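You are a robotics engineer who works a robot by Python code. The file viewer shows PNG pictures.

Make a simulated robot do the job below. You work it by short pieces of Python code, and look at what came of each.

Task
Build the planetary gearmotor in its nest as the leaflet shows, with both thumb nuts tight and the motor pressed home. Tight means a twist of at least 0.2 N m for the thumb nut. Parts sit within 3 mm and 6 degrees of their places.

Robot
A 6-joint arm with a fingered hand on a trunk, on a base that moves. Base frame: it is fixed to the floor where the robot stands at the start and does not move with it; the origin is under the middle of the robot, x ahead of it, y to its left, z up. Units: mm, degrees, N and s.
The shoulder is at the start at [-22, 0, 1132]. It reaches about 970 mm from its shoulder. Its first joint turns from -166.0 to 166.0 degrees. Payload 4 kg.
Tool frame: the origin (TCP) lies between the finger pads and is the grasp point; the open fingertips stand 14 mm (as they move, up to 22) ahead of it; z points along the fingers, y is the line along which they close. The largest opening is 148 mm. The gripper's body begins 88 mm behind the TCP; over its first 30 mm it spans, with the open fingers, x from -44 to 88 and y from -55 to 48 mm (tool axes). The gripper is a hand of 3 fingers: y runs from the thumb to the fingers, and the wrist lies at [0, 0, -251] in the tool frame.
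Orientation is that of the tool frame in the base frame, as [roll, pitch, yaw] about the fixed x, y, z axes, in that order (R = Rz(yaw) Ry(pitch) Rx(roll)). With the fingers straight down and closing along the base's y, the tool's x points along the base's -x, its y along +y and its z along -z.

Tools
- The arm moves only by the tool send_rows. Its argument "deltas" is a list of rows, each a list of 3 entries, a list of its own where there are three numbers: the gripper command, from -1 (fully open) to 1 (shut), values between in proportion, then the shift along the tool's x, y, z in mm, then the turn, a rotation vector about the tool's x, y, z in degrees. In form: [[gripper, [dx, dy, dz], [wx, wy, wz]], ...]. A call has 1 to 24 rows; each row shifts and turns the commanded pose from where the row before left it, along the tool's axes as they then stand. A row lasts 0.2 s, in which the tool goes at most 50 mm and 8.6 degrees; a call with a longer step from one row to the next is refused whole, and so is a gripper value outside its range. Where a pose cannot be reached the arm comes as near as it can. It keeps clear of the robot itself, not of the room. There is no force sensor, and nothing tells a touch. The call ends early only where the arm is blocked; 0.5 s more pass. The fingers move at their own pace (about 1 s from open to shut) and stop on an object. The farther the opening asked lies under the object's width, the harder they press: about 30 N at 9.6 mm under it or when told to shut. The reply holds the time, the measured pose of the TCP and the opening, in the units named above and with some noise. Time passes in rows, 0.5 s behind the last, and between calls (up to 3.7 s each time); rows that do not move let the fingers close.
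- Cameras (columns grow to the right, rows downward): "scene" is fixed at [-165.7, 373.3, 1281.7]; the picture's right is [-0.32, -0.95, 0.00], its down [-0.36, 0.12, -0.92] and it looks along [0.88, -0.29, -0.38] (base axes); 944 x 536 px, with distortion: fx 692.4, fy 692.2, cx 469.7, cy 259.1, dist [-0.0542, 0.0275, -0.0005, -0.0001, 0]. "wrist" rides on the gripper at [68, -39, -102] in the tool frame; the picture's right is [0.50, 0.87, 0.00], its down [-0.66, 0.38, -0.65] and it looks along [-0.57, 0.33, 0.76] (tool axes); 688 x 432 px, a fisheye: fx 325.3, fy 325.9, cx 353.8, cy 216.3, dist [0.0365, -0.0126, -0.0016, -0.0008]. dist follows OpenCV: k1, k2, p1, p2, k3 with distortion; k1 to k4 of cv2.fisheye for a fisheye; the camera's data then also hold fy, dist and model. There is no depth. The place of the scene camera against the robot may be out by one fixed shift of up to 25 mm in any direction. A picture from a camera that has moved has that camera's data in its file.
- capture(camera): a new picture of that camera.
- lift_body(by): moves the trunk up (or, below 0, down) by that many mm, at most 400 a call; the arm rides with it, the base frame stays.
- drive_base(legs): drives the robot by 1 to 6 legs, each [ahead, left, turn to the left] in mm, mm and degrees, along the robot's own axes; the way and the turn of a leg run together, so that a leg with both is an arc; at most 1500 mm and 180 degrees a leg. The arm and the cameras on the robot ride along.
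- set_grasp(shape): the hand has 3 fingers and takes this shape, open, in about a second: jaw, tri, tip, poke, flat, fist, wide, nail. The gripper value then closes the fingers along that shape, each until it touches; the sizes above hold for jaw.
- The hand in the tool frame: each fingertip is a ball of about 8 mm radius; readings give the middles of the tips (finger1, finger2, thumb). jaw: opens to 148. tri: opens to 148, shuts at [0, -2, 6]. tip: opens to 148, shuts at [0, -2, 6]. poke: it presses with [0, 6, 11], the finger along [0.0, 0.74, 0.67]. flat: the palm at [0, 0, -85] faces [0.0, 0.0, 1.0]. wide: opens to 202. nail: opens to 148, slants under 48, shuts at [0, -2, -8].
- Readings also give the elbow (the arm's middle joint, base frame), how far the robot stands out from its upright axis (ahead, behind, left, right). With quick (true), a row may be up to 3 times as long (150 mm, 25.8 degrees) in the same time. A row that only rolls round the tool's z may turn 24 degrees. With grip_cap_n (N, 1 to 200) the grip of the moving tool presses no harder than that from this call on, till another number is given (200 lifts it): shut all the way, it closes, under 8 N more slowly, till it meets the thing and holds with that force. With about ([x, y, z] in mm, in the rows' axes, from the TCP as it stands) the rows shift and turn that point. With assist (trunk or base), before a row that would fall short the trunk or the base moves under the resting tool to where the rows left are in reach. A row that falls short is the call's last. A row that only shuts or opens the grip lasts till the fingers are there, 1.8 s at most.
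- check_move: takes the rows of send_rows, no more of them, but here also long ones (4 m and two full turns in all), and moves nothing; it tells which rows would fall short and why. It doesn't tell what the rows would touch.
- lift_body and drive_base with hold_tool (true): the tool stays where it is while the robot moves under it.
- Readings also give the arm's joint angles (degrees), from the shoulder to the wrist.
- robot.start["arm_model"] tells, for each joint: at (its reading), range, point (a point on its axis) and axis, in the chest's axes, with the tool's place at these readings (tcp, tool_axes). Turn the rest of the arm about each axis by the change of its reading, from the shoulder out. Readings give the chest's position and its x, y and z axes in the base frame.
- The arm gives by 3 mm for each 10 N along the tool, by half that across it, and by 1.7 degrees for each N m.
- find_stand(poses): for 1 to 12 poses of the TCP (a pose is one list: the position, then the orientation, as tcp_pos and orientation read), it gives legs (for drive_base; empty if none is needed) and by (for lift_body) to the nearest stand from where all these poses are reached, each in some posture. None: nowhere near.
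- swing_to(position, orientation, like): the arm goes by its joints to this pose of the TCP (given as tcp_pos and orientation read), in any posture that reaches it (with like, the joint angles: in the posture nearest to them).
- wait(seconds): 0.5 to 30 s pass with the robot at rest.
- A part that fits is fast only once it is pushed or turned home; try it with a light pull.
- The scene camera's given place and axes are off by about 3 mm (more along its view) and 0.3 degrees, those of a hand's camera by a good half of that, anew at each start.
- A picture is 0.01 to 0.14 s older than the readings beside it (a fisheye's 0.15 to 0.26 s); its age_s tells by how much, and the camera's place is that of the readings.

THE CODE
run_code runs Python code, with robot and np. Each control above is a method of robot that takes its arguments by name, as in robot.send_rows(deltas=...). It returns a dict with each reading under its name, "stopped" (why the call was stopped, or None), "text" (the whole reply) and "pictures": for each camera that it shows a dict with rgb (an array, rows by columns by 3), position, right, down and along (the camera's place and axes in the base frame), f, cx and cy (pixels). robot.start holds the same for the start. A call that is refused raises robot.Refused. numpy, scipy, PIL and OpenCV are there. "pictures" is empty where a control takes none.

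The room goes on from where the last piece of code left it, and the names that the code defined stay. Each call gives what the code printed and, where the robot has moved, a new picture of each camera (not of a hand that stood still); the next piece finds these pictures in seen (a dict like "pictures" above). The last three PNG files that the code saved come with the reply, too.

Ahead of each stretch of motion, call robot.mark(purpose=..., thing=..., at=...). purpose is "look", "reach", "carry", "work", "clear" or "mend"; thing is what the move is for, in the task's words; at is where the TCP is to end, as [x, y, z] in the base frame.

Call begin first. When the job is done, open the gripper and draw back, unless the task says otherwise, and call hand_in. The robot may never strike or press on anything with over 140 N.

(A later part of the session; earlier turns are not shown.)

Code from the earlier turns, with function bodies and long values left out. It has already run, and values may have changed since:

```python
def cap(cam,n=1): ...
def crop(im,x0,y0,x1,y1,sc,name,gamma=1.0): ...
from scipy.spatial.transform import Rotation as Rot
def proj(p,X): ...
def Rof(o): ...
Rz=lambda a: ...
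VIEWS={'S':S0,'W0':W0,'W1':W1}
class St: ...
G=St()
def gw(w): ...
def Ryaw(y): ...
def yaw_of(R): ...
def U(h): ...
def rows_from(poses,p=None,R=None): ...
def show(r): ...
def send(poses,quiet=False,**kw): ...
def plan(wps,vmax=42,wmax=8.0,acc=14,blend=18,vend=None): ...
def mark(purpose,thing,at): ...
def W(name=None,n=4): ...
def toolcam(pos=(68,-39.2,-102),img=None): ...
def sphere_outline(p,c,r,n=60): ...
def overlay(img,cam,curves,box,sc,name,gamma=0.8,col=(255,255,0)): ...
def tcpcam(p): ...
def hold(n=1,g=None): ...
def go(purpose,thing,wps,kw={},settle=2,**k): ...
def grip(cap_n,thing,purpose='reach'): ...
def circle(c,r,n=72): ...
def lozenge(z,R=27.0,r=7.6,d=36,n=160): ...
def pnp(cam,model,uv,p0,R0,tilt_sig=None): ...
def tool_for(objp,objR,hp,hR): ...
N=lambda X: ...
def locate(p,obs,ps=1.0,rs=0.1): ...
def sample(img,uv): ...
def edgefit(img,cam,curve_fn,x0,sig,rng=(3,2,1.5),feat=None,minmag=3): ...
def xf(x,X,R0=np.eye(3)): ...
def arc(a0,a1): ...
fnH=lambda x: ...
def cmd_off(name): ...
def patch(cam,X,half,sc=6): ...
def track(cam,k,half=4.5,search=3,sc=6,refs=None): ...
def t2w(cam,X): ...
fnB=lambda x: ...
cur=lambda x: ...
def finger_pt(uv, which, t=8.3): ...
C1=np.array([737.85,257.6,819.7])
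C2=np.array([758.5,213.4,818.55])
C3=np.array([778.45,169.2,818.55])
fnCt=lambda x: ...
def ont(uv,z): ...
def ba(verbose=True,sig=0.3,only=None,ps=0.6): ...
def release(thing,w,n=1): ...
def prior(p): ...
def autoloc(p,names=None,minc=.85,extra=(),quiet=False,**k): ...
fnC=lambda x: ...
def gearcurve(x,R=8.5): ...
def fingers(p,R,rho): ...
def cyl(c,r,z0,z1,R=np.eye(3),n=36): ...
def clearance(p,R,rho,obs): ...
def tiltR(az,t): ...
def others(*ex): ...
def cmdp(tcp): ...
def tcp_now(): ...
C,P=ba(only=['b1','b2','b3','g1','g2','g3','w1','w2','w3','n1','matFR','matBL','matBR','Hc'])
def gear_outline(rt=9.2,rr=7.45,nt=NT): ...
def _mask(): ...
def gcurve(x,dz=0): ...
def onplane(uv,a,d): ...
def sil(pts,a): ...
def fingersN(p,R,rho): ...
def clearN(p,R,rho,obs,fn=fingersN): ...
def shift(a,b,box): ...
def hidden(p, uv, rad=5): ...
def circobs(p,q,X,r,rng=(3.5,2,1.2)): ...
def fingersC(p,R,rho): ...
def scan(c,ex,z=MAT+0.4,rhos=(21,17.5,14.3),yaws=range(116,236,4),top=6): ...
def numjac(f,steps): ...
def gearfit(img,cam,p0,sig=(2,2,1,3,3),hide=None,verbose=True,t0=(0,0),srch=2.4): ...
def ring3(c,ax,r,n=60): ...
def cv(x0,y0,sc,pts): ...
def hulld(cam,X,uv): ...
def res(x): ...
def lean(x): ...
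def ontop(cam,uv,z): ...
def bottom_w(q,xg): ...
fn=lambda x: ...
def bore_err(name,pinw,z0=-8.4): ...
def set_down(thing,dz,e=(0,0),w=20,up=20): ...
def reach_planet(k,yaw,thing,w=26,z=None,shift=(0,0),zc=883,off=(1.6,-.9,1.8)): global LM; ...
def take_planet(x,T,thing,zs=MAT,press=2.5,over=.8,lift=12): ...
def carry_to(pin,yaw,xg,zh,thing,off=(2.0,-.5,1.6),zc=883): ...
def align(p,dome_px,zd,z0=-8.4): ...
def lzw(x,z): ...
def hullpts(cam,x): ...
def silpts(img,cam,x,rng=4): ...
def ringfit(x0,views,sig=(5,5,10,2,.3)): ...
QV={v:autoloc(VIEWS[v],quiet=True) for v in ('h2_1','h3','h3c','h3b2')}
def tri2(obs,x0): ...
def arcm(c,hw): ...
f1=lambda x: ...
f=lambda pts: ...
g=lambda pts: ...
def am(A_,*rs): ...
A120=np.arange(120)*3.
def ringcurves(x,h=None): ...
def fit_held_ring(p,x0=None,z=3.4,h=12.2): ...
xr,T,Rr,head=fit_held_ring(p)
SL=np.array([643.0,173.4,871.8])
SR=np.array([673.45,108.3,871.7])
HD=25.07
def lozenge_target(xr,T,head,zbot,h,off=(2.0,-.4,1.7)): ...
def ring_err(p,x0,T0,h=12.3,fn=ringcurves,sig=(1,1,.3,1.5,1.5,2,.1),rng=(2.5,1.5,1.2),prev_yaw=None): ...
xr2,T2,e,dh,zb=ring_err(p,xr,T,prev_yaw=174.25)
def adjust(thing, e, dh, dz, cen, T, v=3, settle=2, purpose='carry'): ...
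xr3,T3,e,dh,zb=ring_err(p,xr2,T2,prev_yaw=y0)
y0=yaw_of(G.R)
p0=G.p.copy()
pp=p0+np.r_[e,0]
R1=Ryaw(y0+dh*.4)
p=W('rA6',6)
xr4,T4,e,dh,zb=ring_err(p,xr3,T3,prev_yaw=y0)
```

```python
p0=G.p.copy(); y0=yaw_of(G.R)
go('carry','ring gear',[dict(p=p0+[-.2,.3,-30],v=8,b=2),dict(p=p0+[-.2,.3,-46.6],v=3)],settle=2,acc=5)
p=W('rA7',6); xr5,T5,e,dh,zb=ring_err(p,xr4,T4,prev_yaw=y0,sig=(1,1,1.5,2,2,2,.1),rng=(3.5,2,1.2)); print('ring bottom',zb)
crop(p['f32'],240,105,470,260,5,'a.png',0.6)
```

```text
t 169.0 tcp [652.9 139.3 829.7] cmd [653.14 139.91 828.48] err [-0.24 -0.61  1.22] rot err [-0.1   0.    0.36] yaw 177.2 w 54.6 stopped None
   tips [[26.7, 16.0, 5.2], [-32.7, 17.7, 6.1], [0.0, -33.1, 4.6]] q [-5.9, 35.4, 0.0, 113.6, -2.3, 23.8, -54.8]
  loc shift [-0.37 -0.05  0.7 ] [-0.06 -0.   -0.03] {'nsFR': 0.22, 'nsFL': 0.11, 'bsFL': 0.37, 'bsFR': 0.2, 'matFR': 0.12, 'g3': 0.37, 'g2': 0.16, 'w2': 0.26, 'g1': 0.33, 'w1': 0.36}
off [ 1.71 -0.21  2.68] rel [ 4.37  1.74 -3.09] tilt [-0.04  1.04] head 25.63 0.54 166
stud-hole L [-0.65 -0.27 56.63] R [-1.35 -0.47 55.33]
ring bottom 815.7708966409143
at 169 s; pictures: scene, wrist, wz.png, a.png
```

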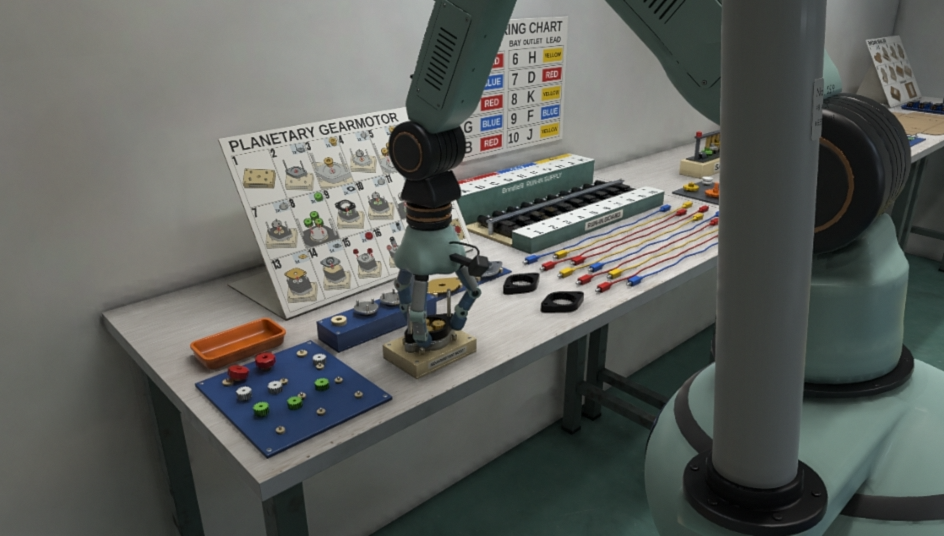

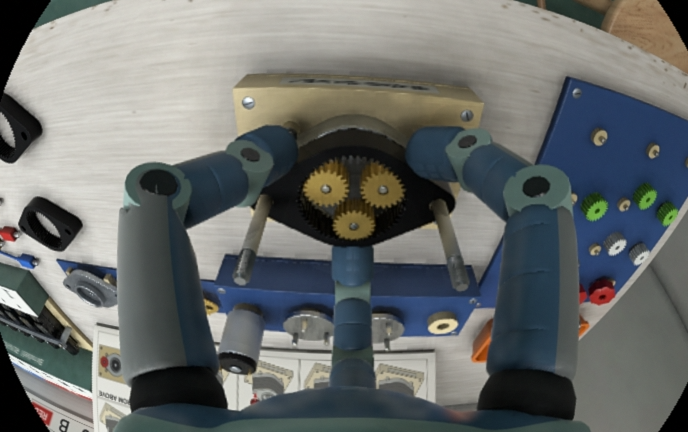

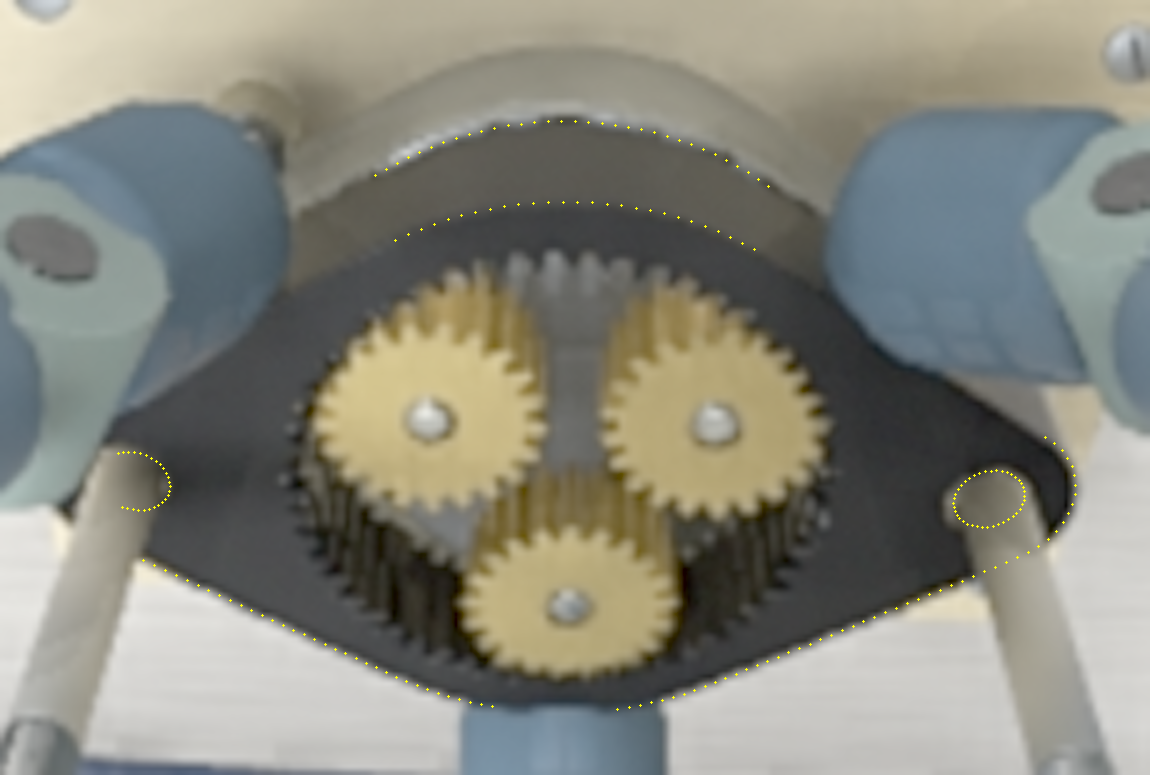

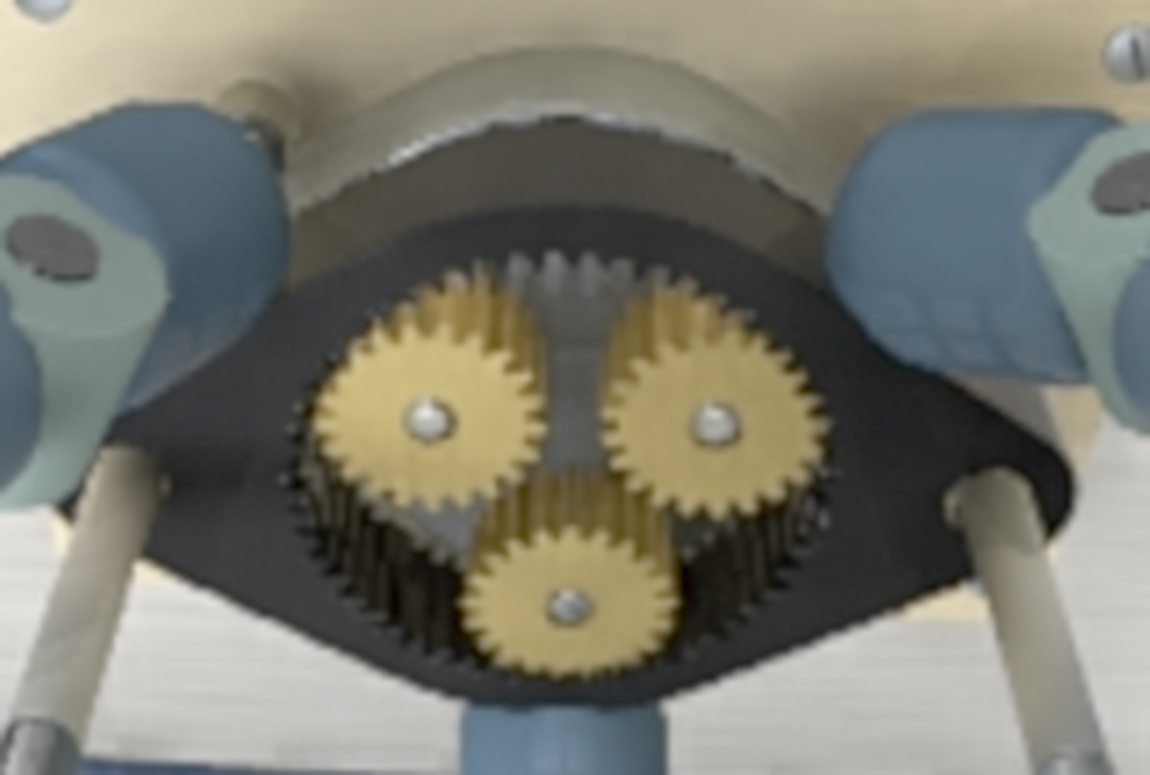

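```python
mark('clear','ring gear',G.p+[0,0,30]); pp=G.p.copy()
send([(pp,G.R,gw(63))]+[(pp+[0,0,z],G.R,gw(63)) for z in (3,11,21,28,30,30,30)],grip_cap_n=200)
p=W('rA8',6); q=autoloc(p); QV['rA8']=q
crop(p['f32'],270,85,440,215,8,'wz.png',0.6)
s=cap('scene',8); crop(s['f32'],395,305,470,365,14,'a.png',0.7)
```

```text
t 171.4 tcp [653.  139.8 859.3] cmd [653.14 139.91 858.48] err [-0.14 -0.11  0.82] rot err [-0.2   0.01  0.36] yaw 177.2 w 63.7 stopped None
   tips [[34.7, 19.9, 6.3], [-33.3, 20.4, 6.3], [0.1, -38.6, 5.5]] q [-6.1, 31.5, 0.0, 114.0, -2.2, 27.3, -54.8]
  loc shift [-0.4   0.57  0.18] [-0.09 -0.02  0.04] {'nsFR': 0.2, 'nsFL': 0.09, 'bsFL': 0.48, 'bsFR': 0.01, 'gL': 0.01, 'matFR': 0.13, 'g2': 0.12, 'w2': 0.07, 'g1': 0.27, 'w1': 0.39}
at 171 s; pictures: scene, wrist, wz.png, a.png
```

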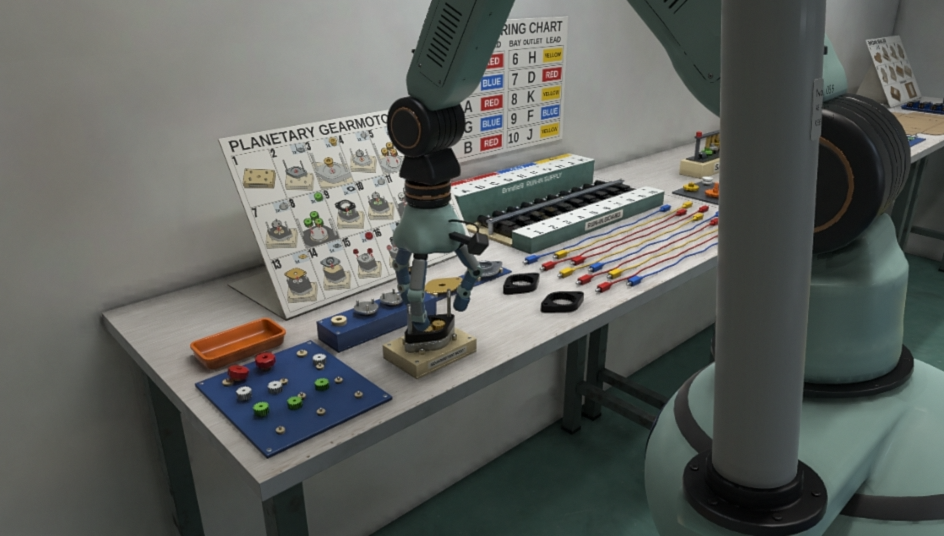

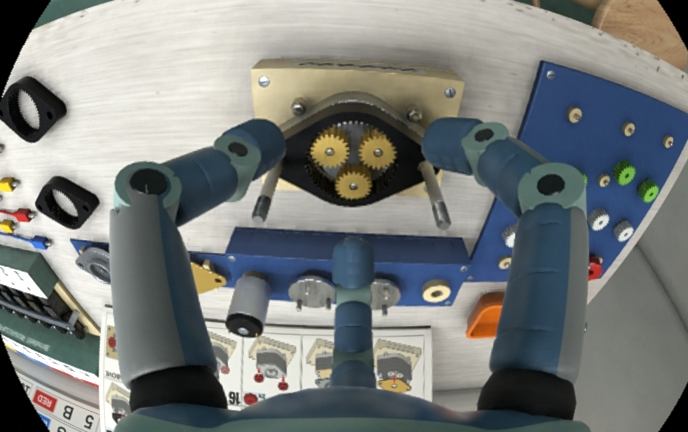

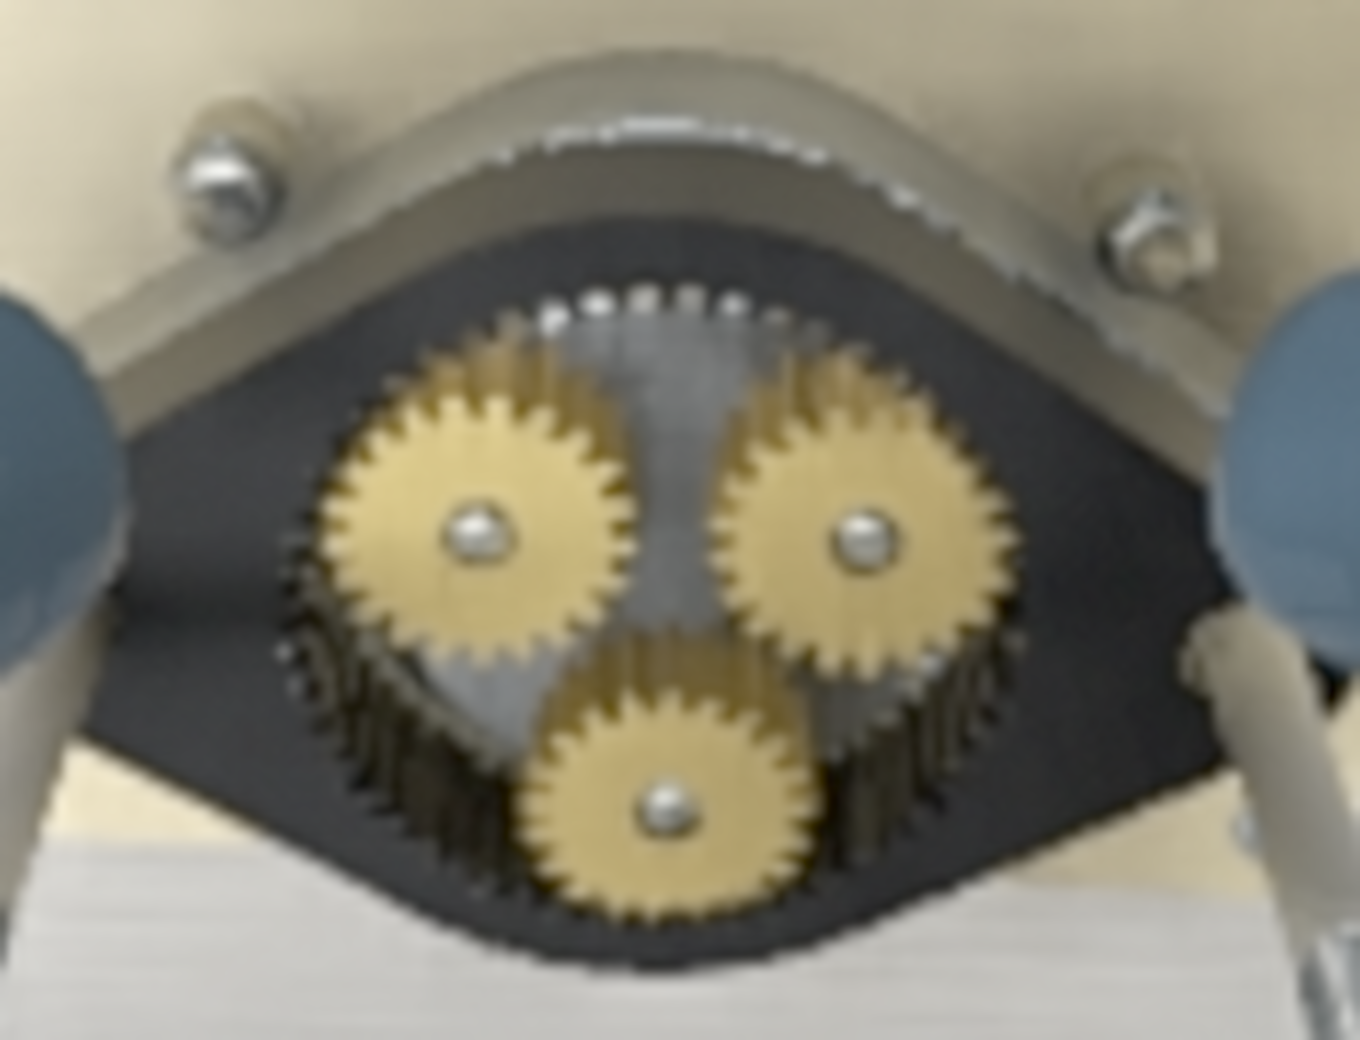

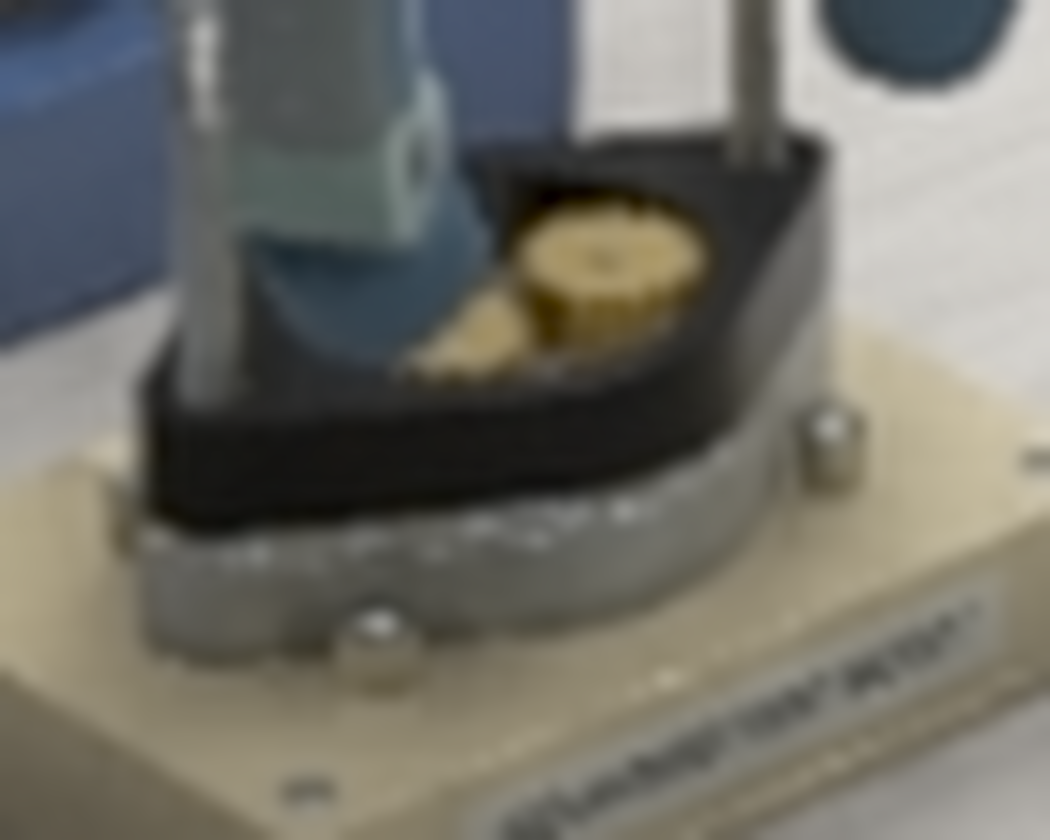

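```python
f=lambda pts:cv(270,85,8,pts)
pl=f([(480,535),(865,542),(667,808)]); ne,fe,nb_=f([(668,214),(662,972),(668,143)])
for z in (826,827,828,829):
    X=np.array([ontop(q,u,z) for u in pl]); c_=X.mean(0); a,b=ontop(q,ne,z),ontop(q,fe,z)
    print(z,'planets',c_[:2].round(2),'orbit',np.linalg.norm(X-c_,axis=1).round(2),'ring',((a+b)/2)[:2].round(2),np.linalg.norm(a-b).round(2))
print('ring near bottom',ontop(q,nb_,815.2),ontop(q,ne,827.5))
print(C2,C3)
crop(VIEWS['h3b2']['f32'],290,295,430,365,9,'a.png',0.8)
crop(VIEWS['h1b']['f32'],440,260,520,335,12,'b.png',0.8)
```

```text
826 planets [659.81 142.41] orbit [13.31 13.31 13.28] ring [659.68 141.93] 54.4
827 planets [659.26 142.13] orbit [13.21 13.21 13.18] ring [659.13 141.65] 54.0
828 planets [658.71 141.85] orbit [13.11 13.11 13.09] ring [658.58 141.38] 53.6
829 planets [658.16 141.57] orbit [13.02 13.02 12.99] ring [658.04 141.1 ] 53.2
ring near bottom [635.44 129.38 815.2 ] [634.94 129.21 827.5 ]
[758.5  213.4  818.55] [778.45 169.2  818.55]
at 171 s; pictures: a.png, b.png
```

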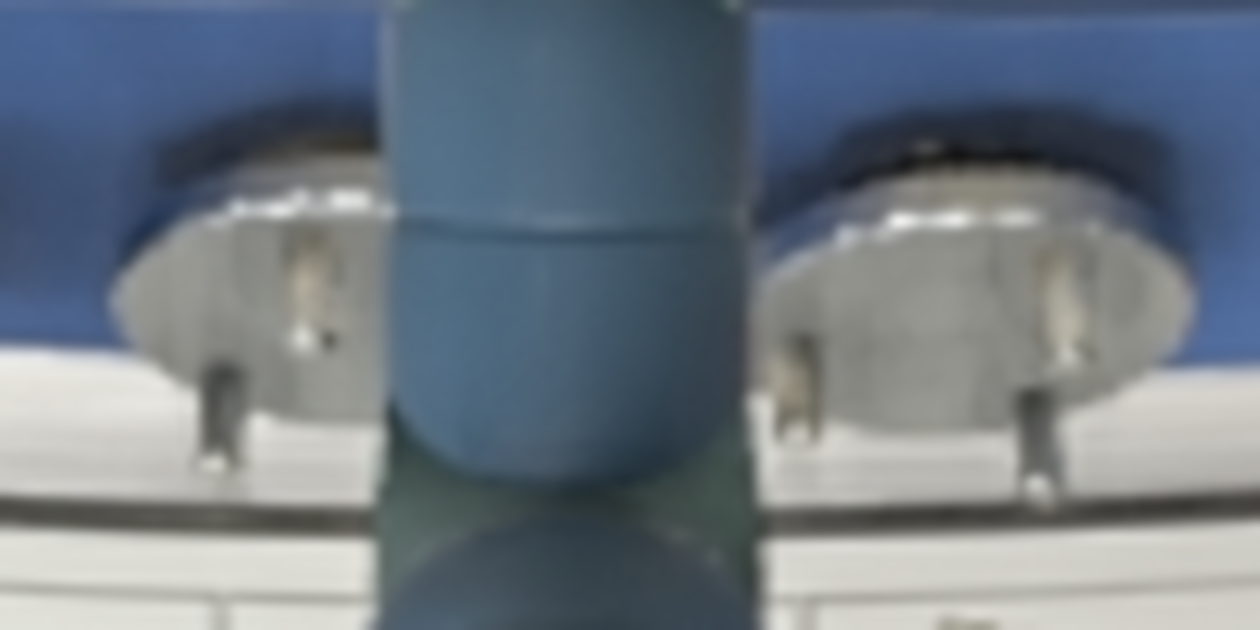

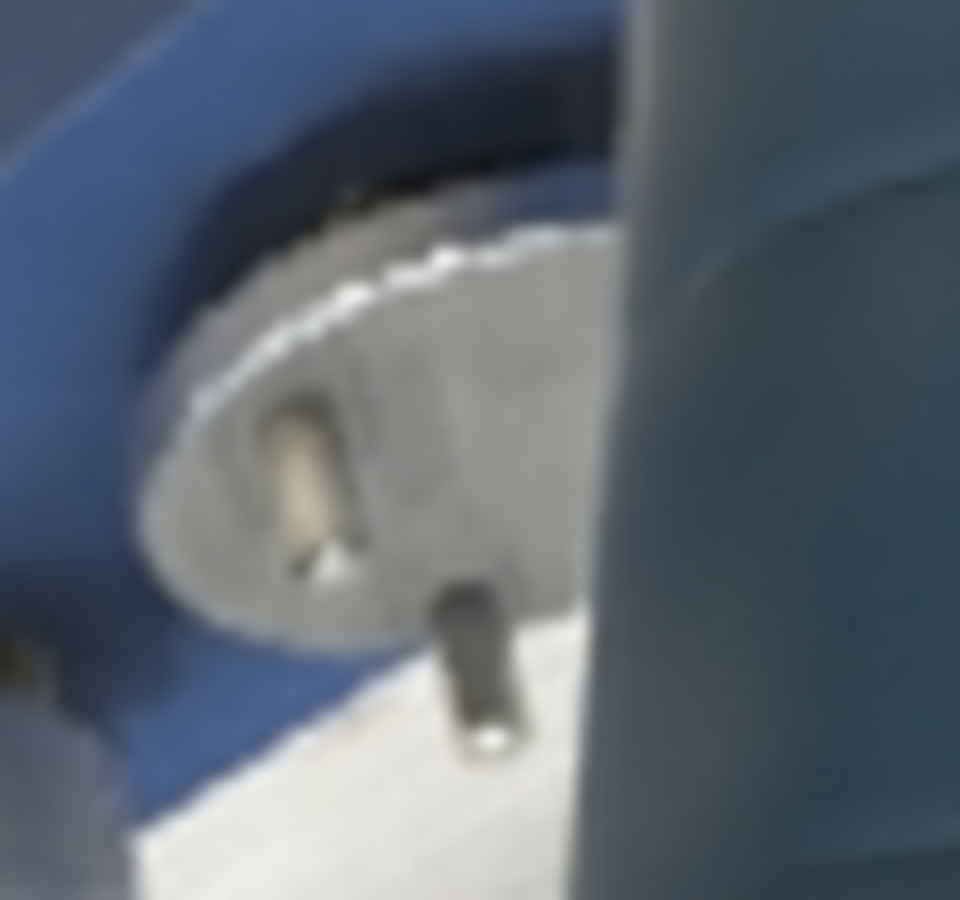

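```python
OFFM=np.array([1.9,-.3,1.8])
c=cmdp(np.r_[C2[:2],848])
go('reach','second carrier',[dict(p=np.r_[G.p[:2],892],v=24,b=8),dict(p=np.r_[G.p[:2]+[62,45],893],yaw=166,w=90,v=32,b=22),dict(p=c,yaw=160,w=148,v=26)],settle=0)
r=robot.set_grasp(shape='nail'); G.g=-1.0; G.last=r
c=cmdp(np.r_[C2[:2],836]); mark('reach','second carrier',c)
send([(G.p-[0,0,z],G.R,gw(w)) for z,w in ((1,42),(3,42),(6,42),(9,42),(11,42),(12,42))]+[(c,G.R,gw(42))]*3)
p=W('c2h',6); q=autoloc(p); print('off',t2w(q,[0,0,0])-G.p)
crop(p['f32'],260,100,450,260,7,'wz.png',0.8)
```

```text
t 173.6 tcp [754.7 213.8 846.7] cmd [756.6 213.7 846.2] err [-1.9  0.1  0.5] rot err [-0.03  0.22  0.  ] yaw 160.0 w 147.2 stopped None
   tips [[70.2, 41.0, 5.9], [-71.3, 40.9, 6.1], [0.3, -82.4, 6.6]] q [-7.0, 45.7, 0.0, 84.7, -1.1, 42.6, -37.6]
t 178.5 tcp [756.6 213.3 835.3] cmd [756.6 213.7 834.2] err [ 0.  -0.4  1.1] rot err [-0.03  0.22  0.1 ] yaw 160.0 w 41.1 stopped None
   tips [[25.4, 13.8, -7.4], [-24.7, 13.6, -7.7], [-0.2, -28.9, -7.6]] q [-6.9, 47.1, 0.0, 84.3, -1.1, 41.6, -37.6]
  loc shift [-0.15  0.14 -0.09] [0.01 0.01 0.01] {'bsFL': 0.05, 'w3': 0.04}
off [1.58 0.38 1.65]
at 179 s; pictures: scene, wrist, wz.png
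```

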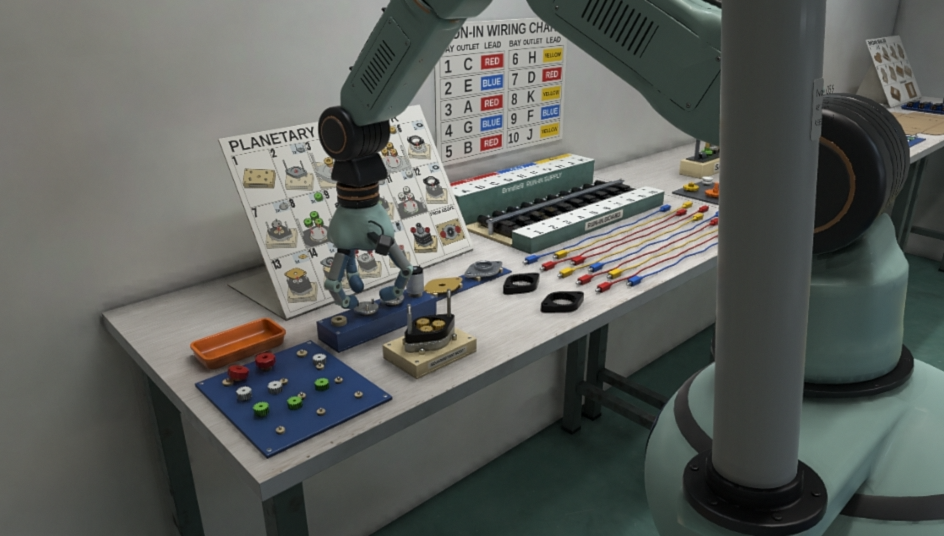

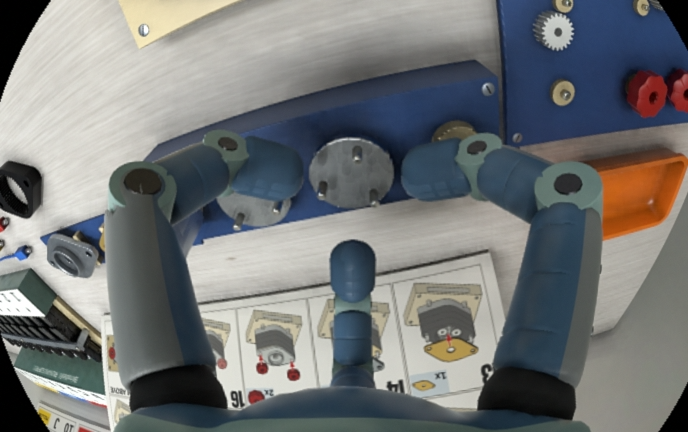

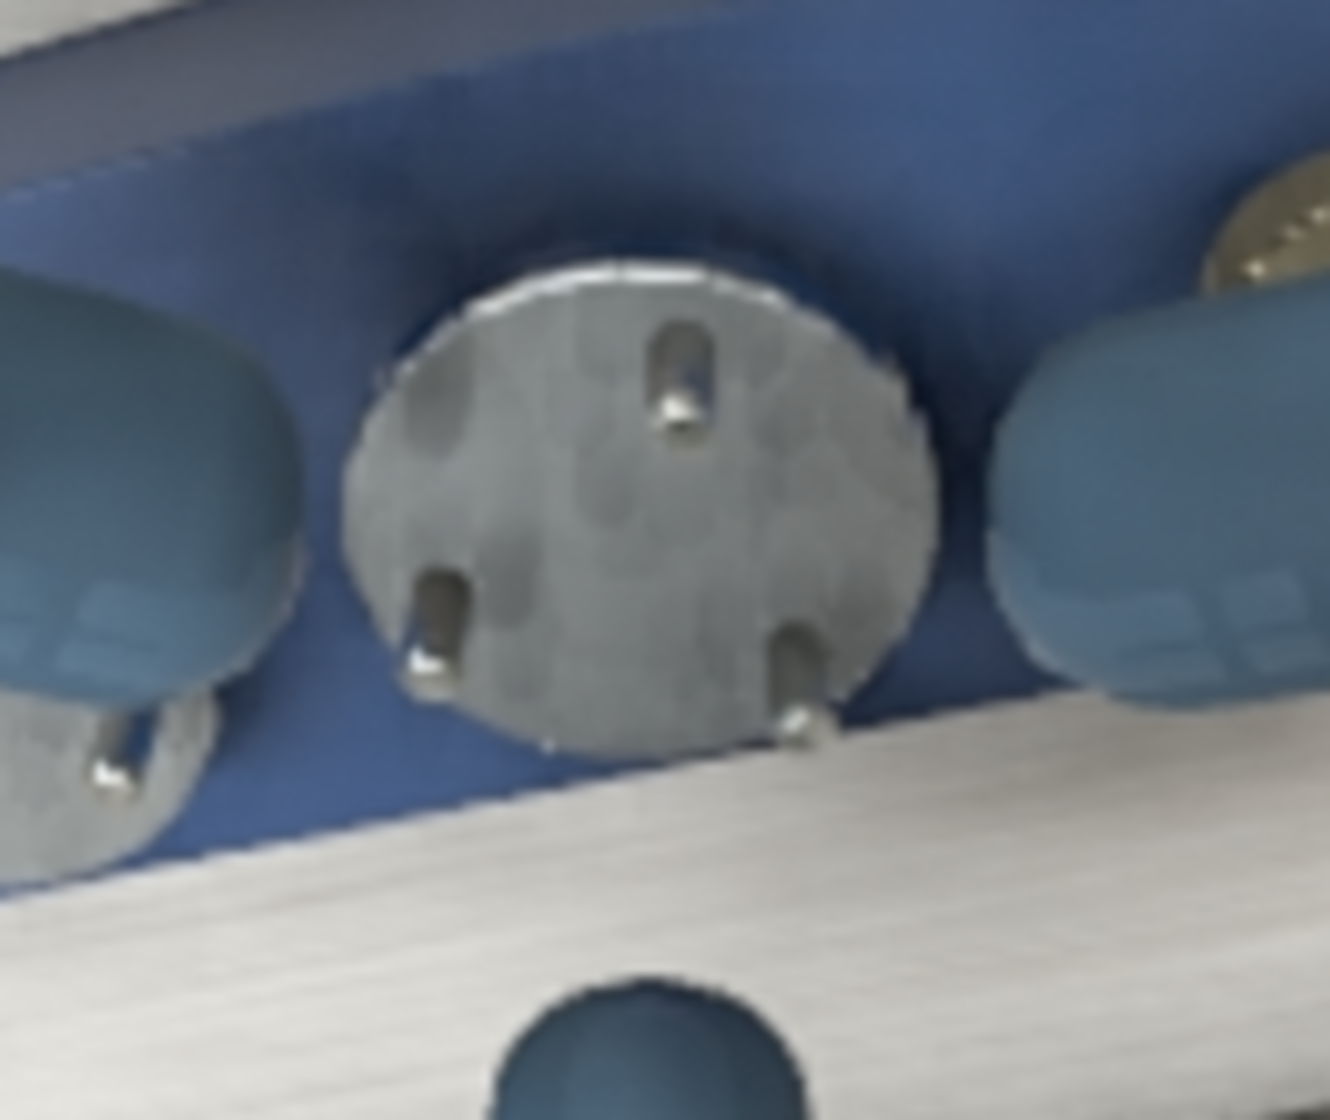

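```python
o=circobs(p,q,P['nsBR'],2.7); o2=circobs(p,q,P['nsBL'],2.7); print(proj(q,P['nsBL']),proj(q,P['nsBR']))
q=autoloc(p,extra=[(P['nsBR'],circobs(p,q,P['nsBR'],2.7)[0])]) if False else q
x,e,n=edgefit(p['f32'],q,lambda x:[(circle(x[:3],x[3],120),np.ones(120))],[*C2,18.2],np.array([2,2,.4,.3]),rng=(3,2,1.2)); print('disc',x,e,n)
f=lambda pts:cv(260,100,7,pts)
for u in f([(682,320),(441,567),(797,622)]):
    X=ontop(q,u,x[2])+1.9*U(10); print('pin base',X[:2]-x[:2],np.linalg.norm(X[:2]-x[:2]),np.degrees(np.arctan2(*(X[:2]-x[:2])[::-1]))%360)
for u in f([(679,415),(429,670),(803,722)]):
    X=ontop(q,u,x[2]+7.5); print('pin dome',np.linalg.norm(X[:2]-x[:2]),np.degrees(np.arctan2(*(X[:2]-x[:2])[::-1]))%360)
print('back edge u',(ontop(q,f([(400,815)])[0],809.4)-x[:3])@U(24.3),'front',(ontop(q,f([(400,95)])[0],809.4)-x[:3])@U(24.3))
col=ontop(q,np.array([454.,140]),814.5); print('collar',col)
C2=x[:3].copy()
def carrier_obs(c,ph): return np.vstack([cyl((c[0],c[1],0),18.2,c[2]-3,c[2])]+[cyl(np.r_[c[:2]+13.2*U(ph+120*i)[:2],0],1.8,c[2],c[2]+9) for i in range(3)])
BO=dict(C3=carrier_obs(C3,94),col=cyl((*C1[:2],0),10,809.4,814.8),motor=cyl((796,126,0),13.8,813,855))
for yw in range(152,172,2): print(yw,[clearN(np.r_[C2[:2],809.8],Ryaw(yw),rho,BO,fingersC) for rho in (29,26,23.5)])
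crop(p['f32'],385,270,505,400,9,'a.png',1.0)
```

```text
[[355.68 -54.65]] [[142.73  28.4 ]]
disc [759.07 213.12 818.63  18.66] 0.34 104
pin base [-13.24   0.12] 13.238278064364515 179.49906381634756
pin base [  6.84 -11.69] 13.542591442951451 300.3584904806825
pin base [ 7.05 11.49] 13.48135742459893 58.485966011842784
pin dome 13.020223405012276 180.28843236274213
pin dome 14.06751175448029 302.31963632307594
pin dome 13.828018623683962 57.581903611024806
back edge u 26.100505982248126 front -28.305726646050786
collar [735.09 254.07 814.5 ]
152 [(-2.9, 'col'), (-2.2, 'col'), (-1.7, 'col')]
154 [(-2.6, 'col'), (-2.0, 'col'), (-1.5, 'col')]
156 [(-2.4, 'col'), (-1.8, 'col'), (-1.2, 'col')]
158 [(-2.0, 'col'), (-1.4, 'col'), (-1.1, 'col')]
160 [(-1.4, 'col'), (-0.9, 'col'), (-0.7, 'col')]
162 [(-0.6, 'col'), (-0.2, 'col'), (-0.1, 'col')]
164 [(0.3, 'col'), (0.6, 'col'), (0.7, 'col')]
166 [(1.4, 'col'), (1.7, 'col'), (1.7, 'col')]
168 [(1.7, 'C3'), (1.8, 'C3'), (2.0, 'C3')]
170 [(0.4, 'C3'), (0.5, 'C3'), (0.7, 'C3')]
at 179 s; pictures: a.png
```

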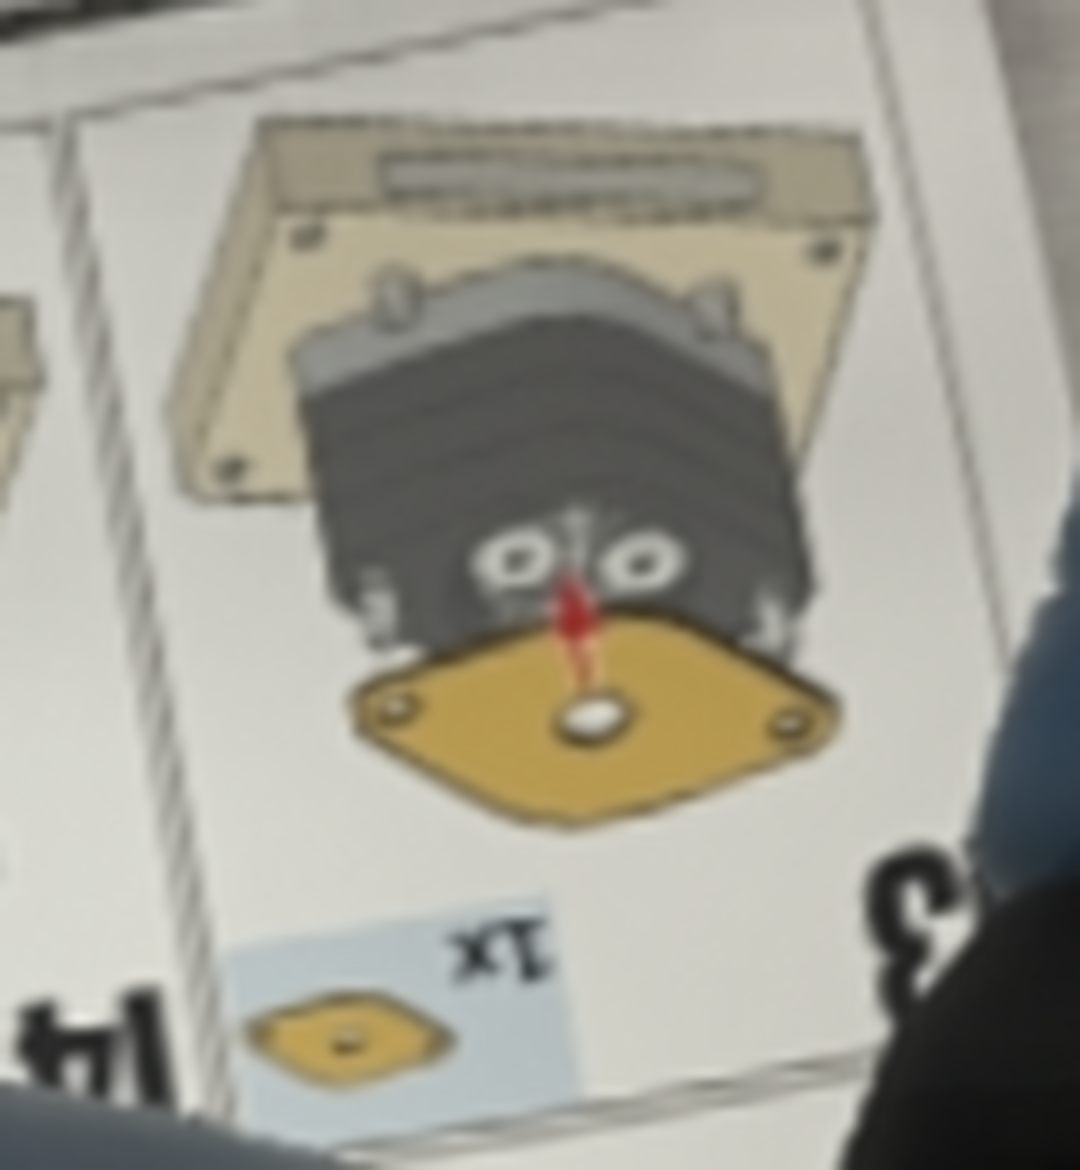

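```python
a=cv(290,295,9,[(1068,357),(803,432),(1040,492)]); b=f([(679,415),(429,670),(803,722)])
X=np.array([tri2([(QV['h3b2'],u),(q,v)],[758,213,827])[0] for u,v in zip(a,b)]); print(X,X.mean(0))
print([P[k] for k in ('c2a','c2b','c2c','c3a','c3b','c3c')])
for z in (818.6,819.5,820.5):
    print(z,edgefit(p['f32'],q,lambda x:[(circle((x[0],x[1],z),x[2],120),np.ones(120))],[*C2[:2],18.3],np.array([2,2,.5]),rng=(3,2,1.2)))
print('collar',tri2([(QV['h1c'],np.array([586.,160.])),(QV['h3c'],np.array([452.5,293.5])),(QV['rA8'],np.array([436.5,291.5]))],[738,256,816]),C1)
```

```text
[[744.06 212.63 829.6 ]
 [764.32 201.29 828.89]
 [764.24 224.02 829.25]] [757.54 212.65 829.25]
[array([745.17, 213.02, 828.81]), array([766.06, 200.64, 827.37]), array([766.2 , 223.86, 827.45]), array([767.85, 161.14, 828.33]), array([791.33, 162.53, 827.63]), array([778.31, 181.72, 827.85])]
818.6 (array([759.1 , 213.13,  18.68]), 0.35, 103)
819.5 (array([758.51, 213.03,  18.53]), 0.35, 103)
820.5 (array([757.86, 212.91,  18.38]), 0.36, 103)
collar (array([739.91, 258.32, 813.11]), array([-0.64, -1.57, -0.2 ,  1.58, -0.7 ,  0.66])) [737.85 257.6  819.7 ]
at 179 s; pictures: none, as the robot has not moved
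```

```python
C2=np.array([758.0,212.9,820.3]); C3[2]=820.3
off=t2w(q,[0,0,0])-G.p
c=np.r_[C2[:2],810.4]-off
go('reach','second carrier',[dict(p=c+[0,0,14],yaw=168,v=8,b=3),dict(p=c,yaw=168,v=5)],settle=1)
grip(10,'second carrier')
r=robot.wait(seconds=0.5); G.last=r; show(r)
p=W('c2g',5); q=autoloc(p); print('TCP',t2w(q,[0,0,0]))
crop(p['f32'],270,140,440,280,7,'wz.png',0.8)
```

```text
t 179.9 tcp [756.1 212.2 809.7] cmd [756.42 212.52 808.75] err [-0.32 -0.32  0.95] rot err [0.06 0.29 0.  ] yaw 168.0 w 41.1 stopped None
   tips [[25.4, 13.8, -7.4], [-24.7, 13.6, -7.7], [-0.2, -28.9, -7.6]] q [-6.8, 49.7, 0.0, 83.9, -1.2, 39.4, -45.6]
t 180.8 tcp [756.  212.1 809.5] cmd [756.42 212.52 808.75] err [-0.42 -0.42  0.75] rot err [-0.04  0.31  0.  ] yaw 168.0 w 34.0 stopped None
   tips [[21.5, 11.1, -9.2], [-21.3, 11.8, -8.9], [-0.2, -24.8, -9.1]] q [-6.8, 49.7, 0.0, 83.9, -1.2, 39.4, -45.6]
t 181.3 tcp [756.  212.1 809.5] cmd [756.42 212.52 808.75] err [-0.42 -0.42  0.75] rot err [0.06 0.29 0.  ] yaw 168.0 w 33.6 stopped None
   tips [[20.2, 11.3, -9.5], [-21.3, 11.8, -8.9], [0.3, -24.1, -9.2]] q [-6.8, 49.7, 0.0, 83.9, -1.2, 39.4, -45.6]
  loc shift [-0.26  0.02 -0.04] [0.03 0.02 0.06] {'bsFL': 0.13, 'w3': 0.14}
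TCP [757.76 212.73 810.4 ]
at 181 s; pictures: scene, wrist, wz.png
```

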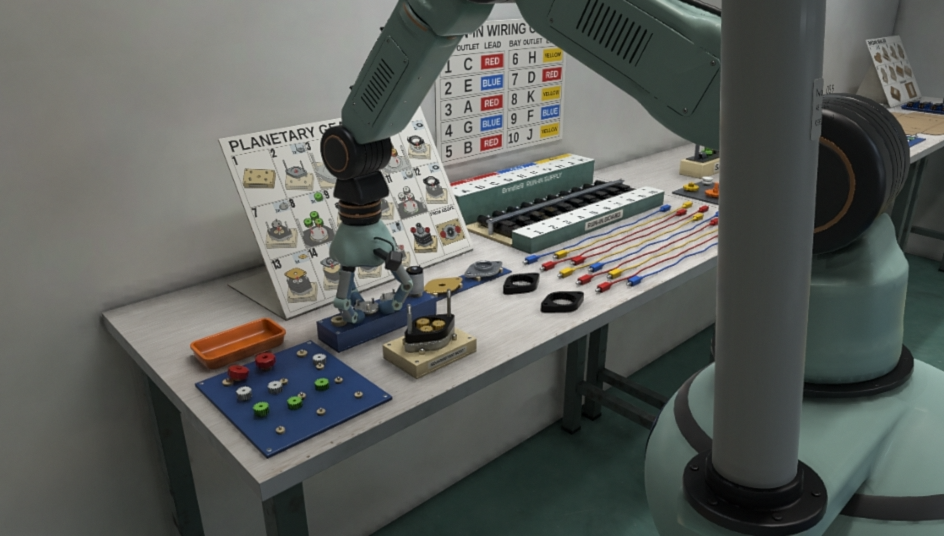

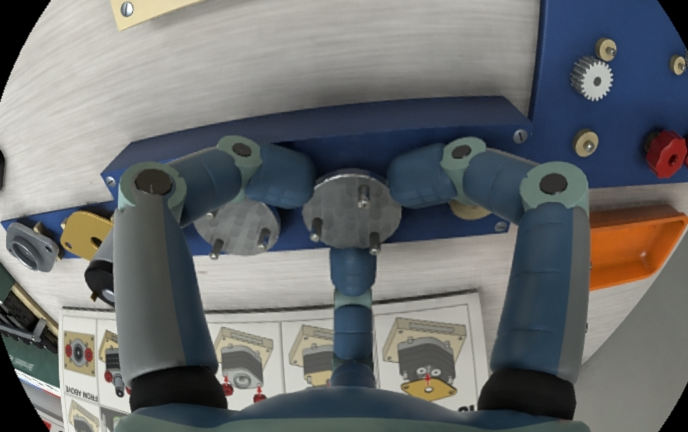

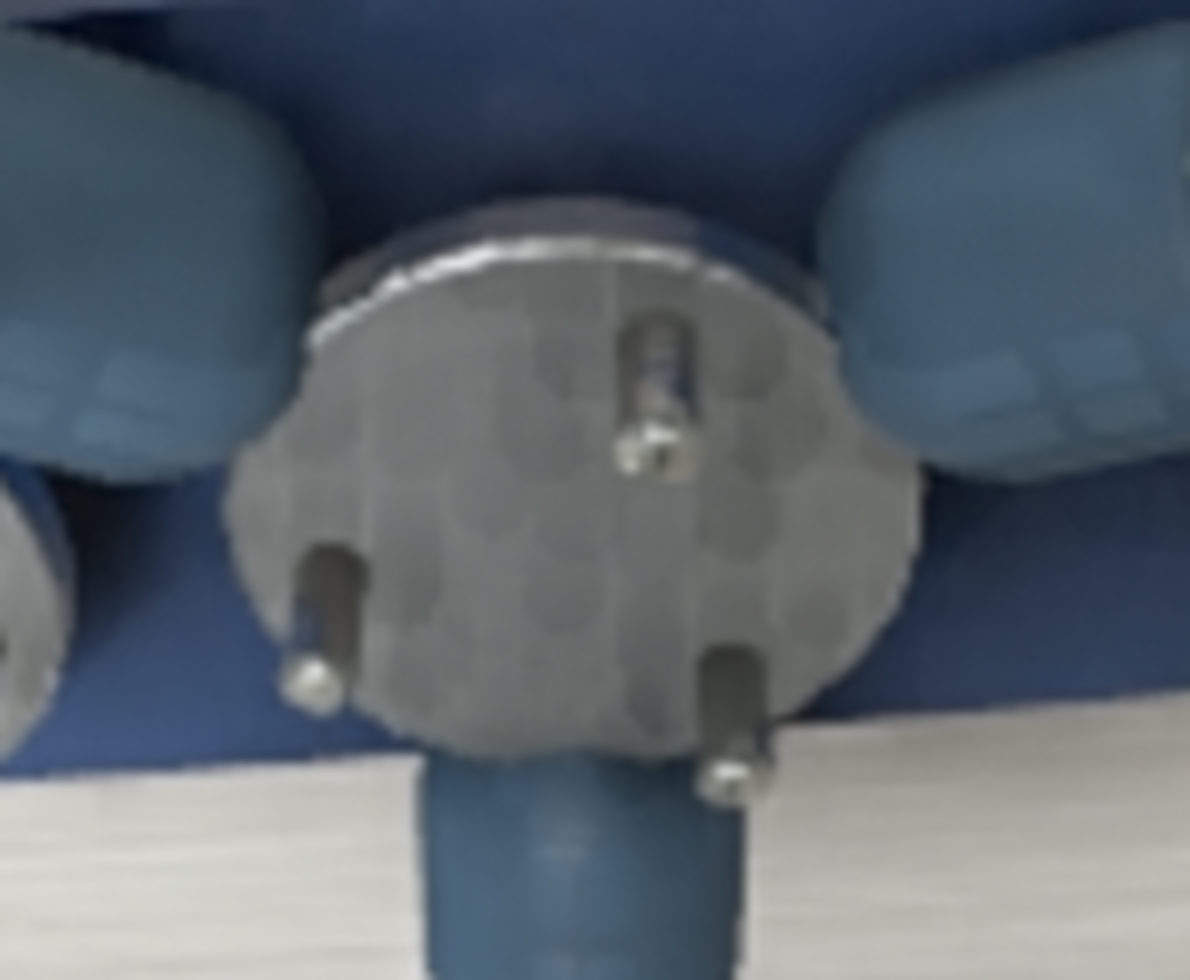

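```python
def disc_fit(p,cam,x0,sig=(1.5,1.5,.5,2,2),show_=True):
    yw=yaw_of(p['cmd'][1]); m=1-am(A120,*[((yw+a-16)%360,(yw+a+16)%360) for a in (-30,-150,90)]); near=am(A120,((yw+30-38)%360,(yw+30+38)%360))
    def fn(x): y=np.r_[x[:5],0]; return [(xf(y,circle((0,0,0),18.35,120)),m),(xf(y,circle((0,0,-4),18.3,120)),near*.5)]
    x,e,n=edgefit(p['f32'],cam,fn,x0,np.array(sig),rng=(3,2,1.2))
    T=t2w(cam,[0,0,0]); print('disc',x.round(2),'rel',(x[:3]-T).round(2),e,n)
    if show_: overlay(p['f32'],cam,[c[k>0] for c,k in fn(x)],(280,130,430,270),7,'wz.png')
    return x,T
xd,T=disc_fit(p,q,np.r_[C2,0,0],show_=False)
rel=Rz(121.5-168)@(xd[:3]-T); PC=np.array([658.5,141.4,828.3])
c=np.r_[PC[:2],PC[2]+13.5+5]-rel-np.array([2.0,-.6,1.6]); print(c)
go('carry','second carrier',[dict(p=G.p+[0,0,14],v=5,b=3),dict(p=G.p+[-8,-6,74],yaw=155,v=22,b=22),dict(p=np.r_[c[:2],885],yaw=121.5,v=22,b=8),dict(p=c,yaw=121.5,v=13)],settle=3,acc=6)
p=W('c2n',6); q=autoloc(p); T1=t2w(q,[0,0,0]); print('off',T1-G.p)
xd2,T1=disc_fit(p,q,np.r_[T1+rel,0,0])
```

```text
disc [757.95 211.88 821.     0.35   0.46] rel [ 0.19 -0.84 10.59] 0.32 100
[656.98 142.72 834.61]
t 185.4 tcp [656.2 141.  837.4] cmd [656.98 142.72 834.61] err [-0.78 -1.72  2.79] rot err [ 0.  -0.   0.2] yaw 121.5 w 32.9 stopped None
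   tips [[20.2, 11.3, -9.5], [-21.3, 10.8, -8.6], [0.2, -25.0, -8.9]] q [-5.8, 35.0, 0.0, 112.8, -1.6, 24.9, 0.3]
  loc shift [ 0.21 -0.64 -0.19] [ 0.02 -0.01 -0.07] {'bsFL': 0.16, 'bsFR': 0.37, 'gc': 0.44, 'w3': 0.1}
off [ 2.47 -0.73  1.77]
disc [659.   140.63 846.21   0.45  -0.24] rel [-0.44 -1.37  9.83] 0.3 106
at 185 s; pictures: scene, wrist, wz.png
```

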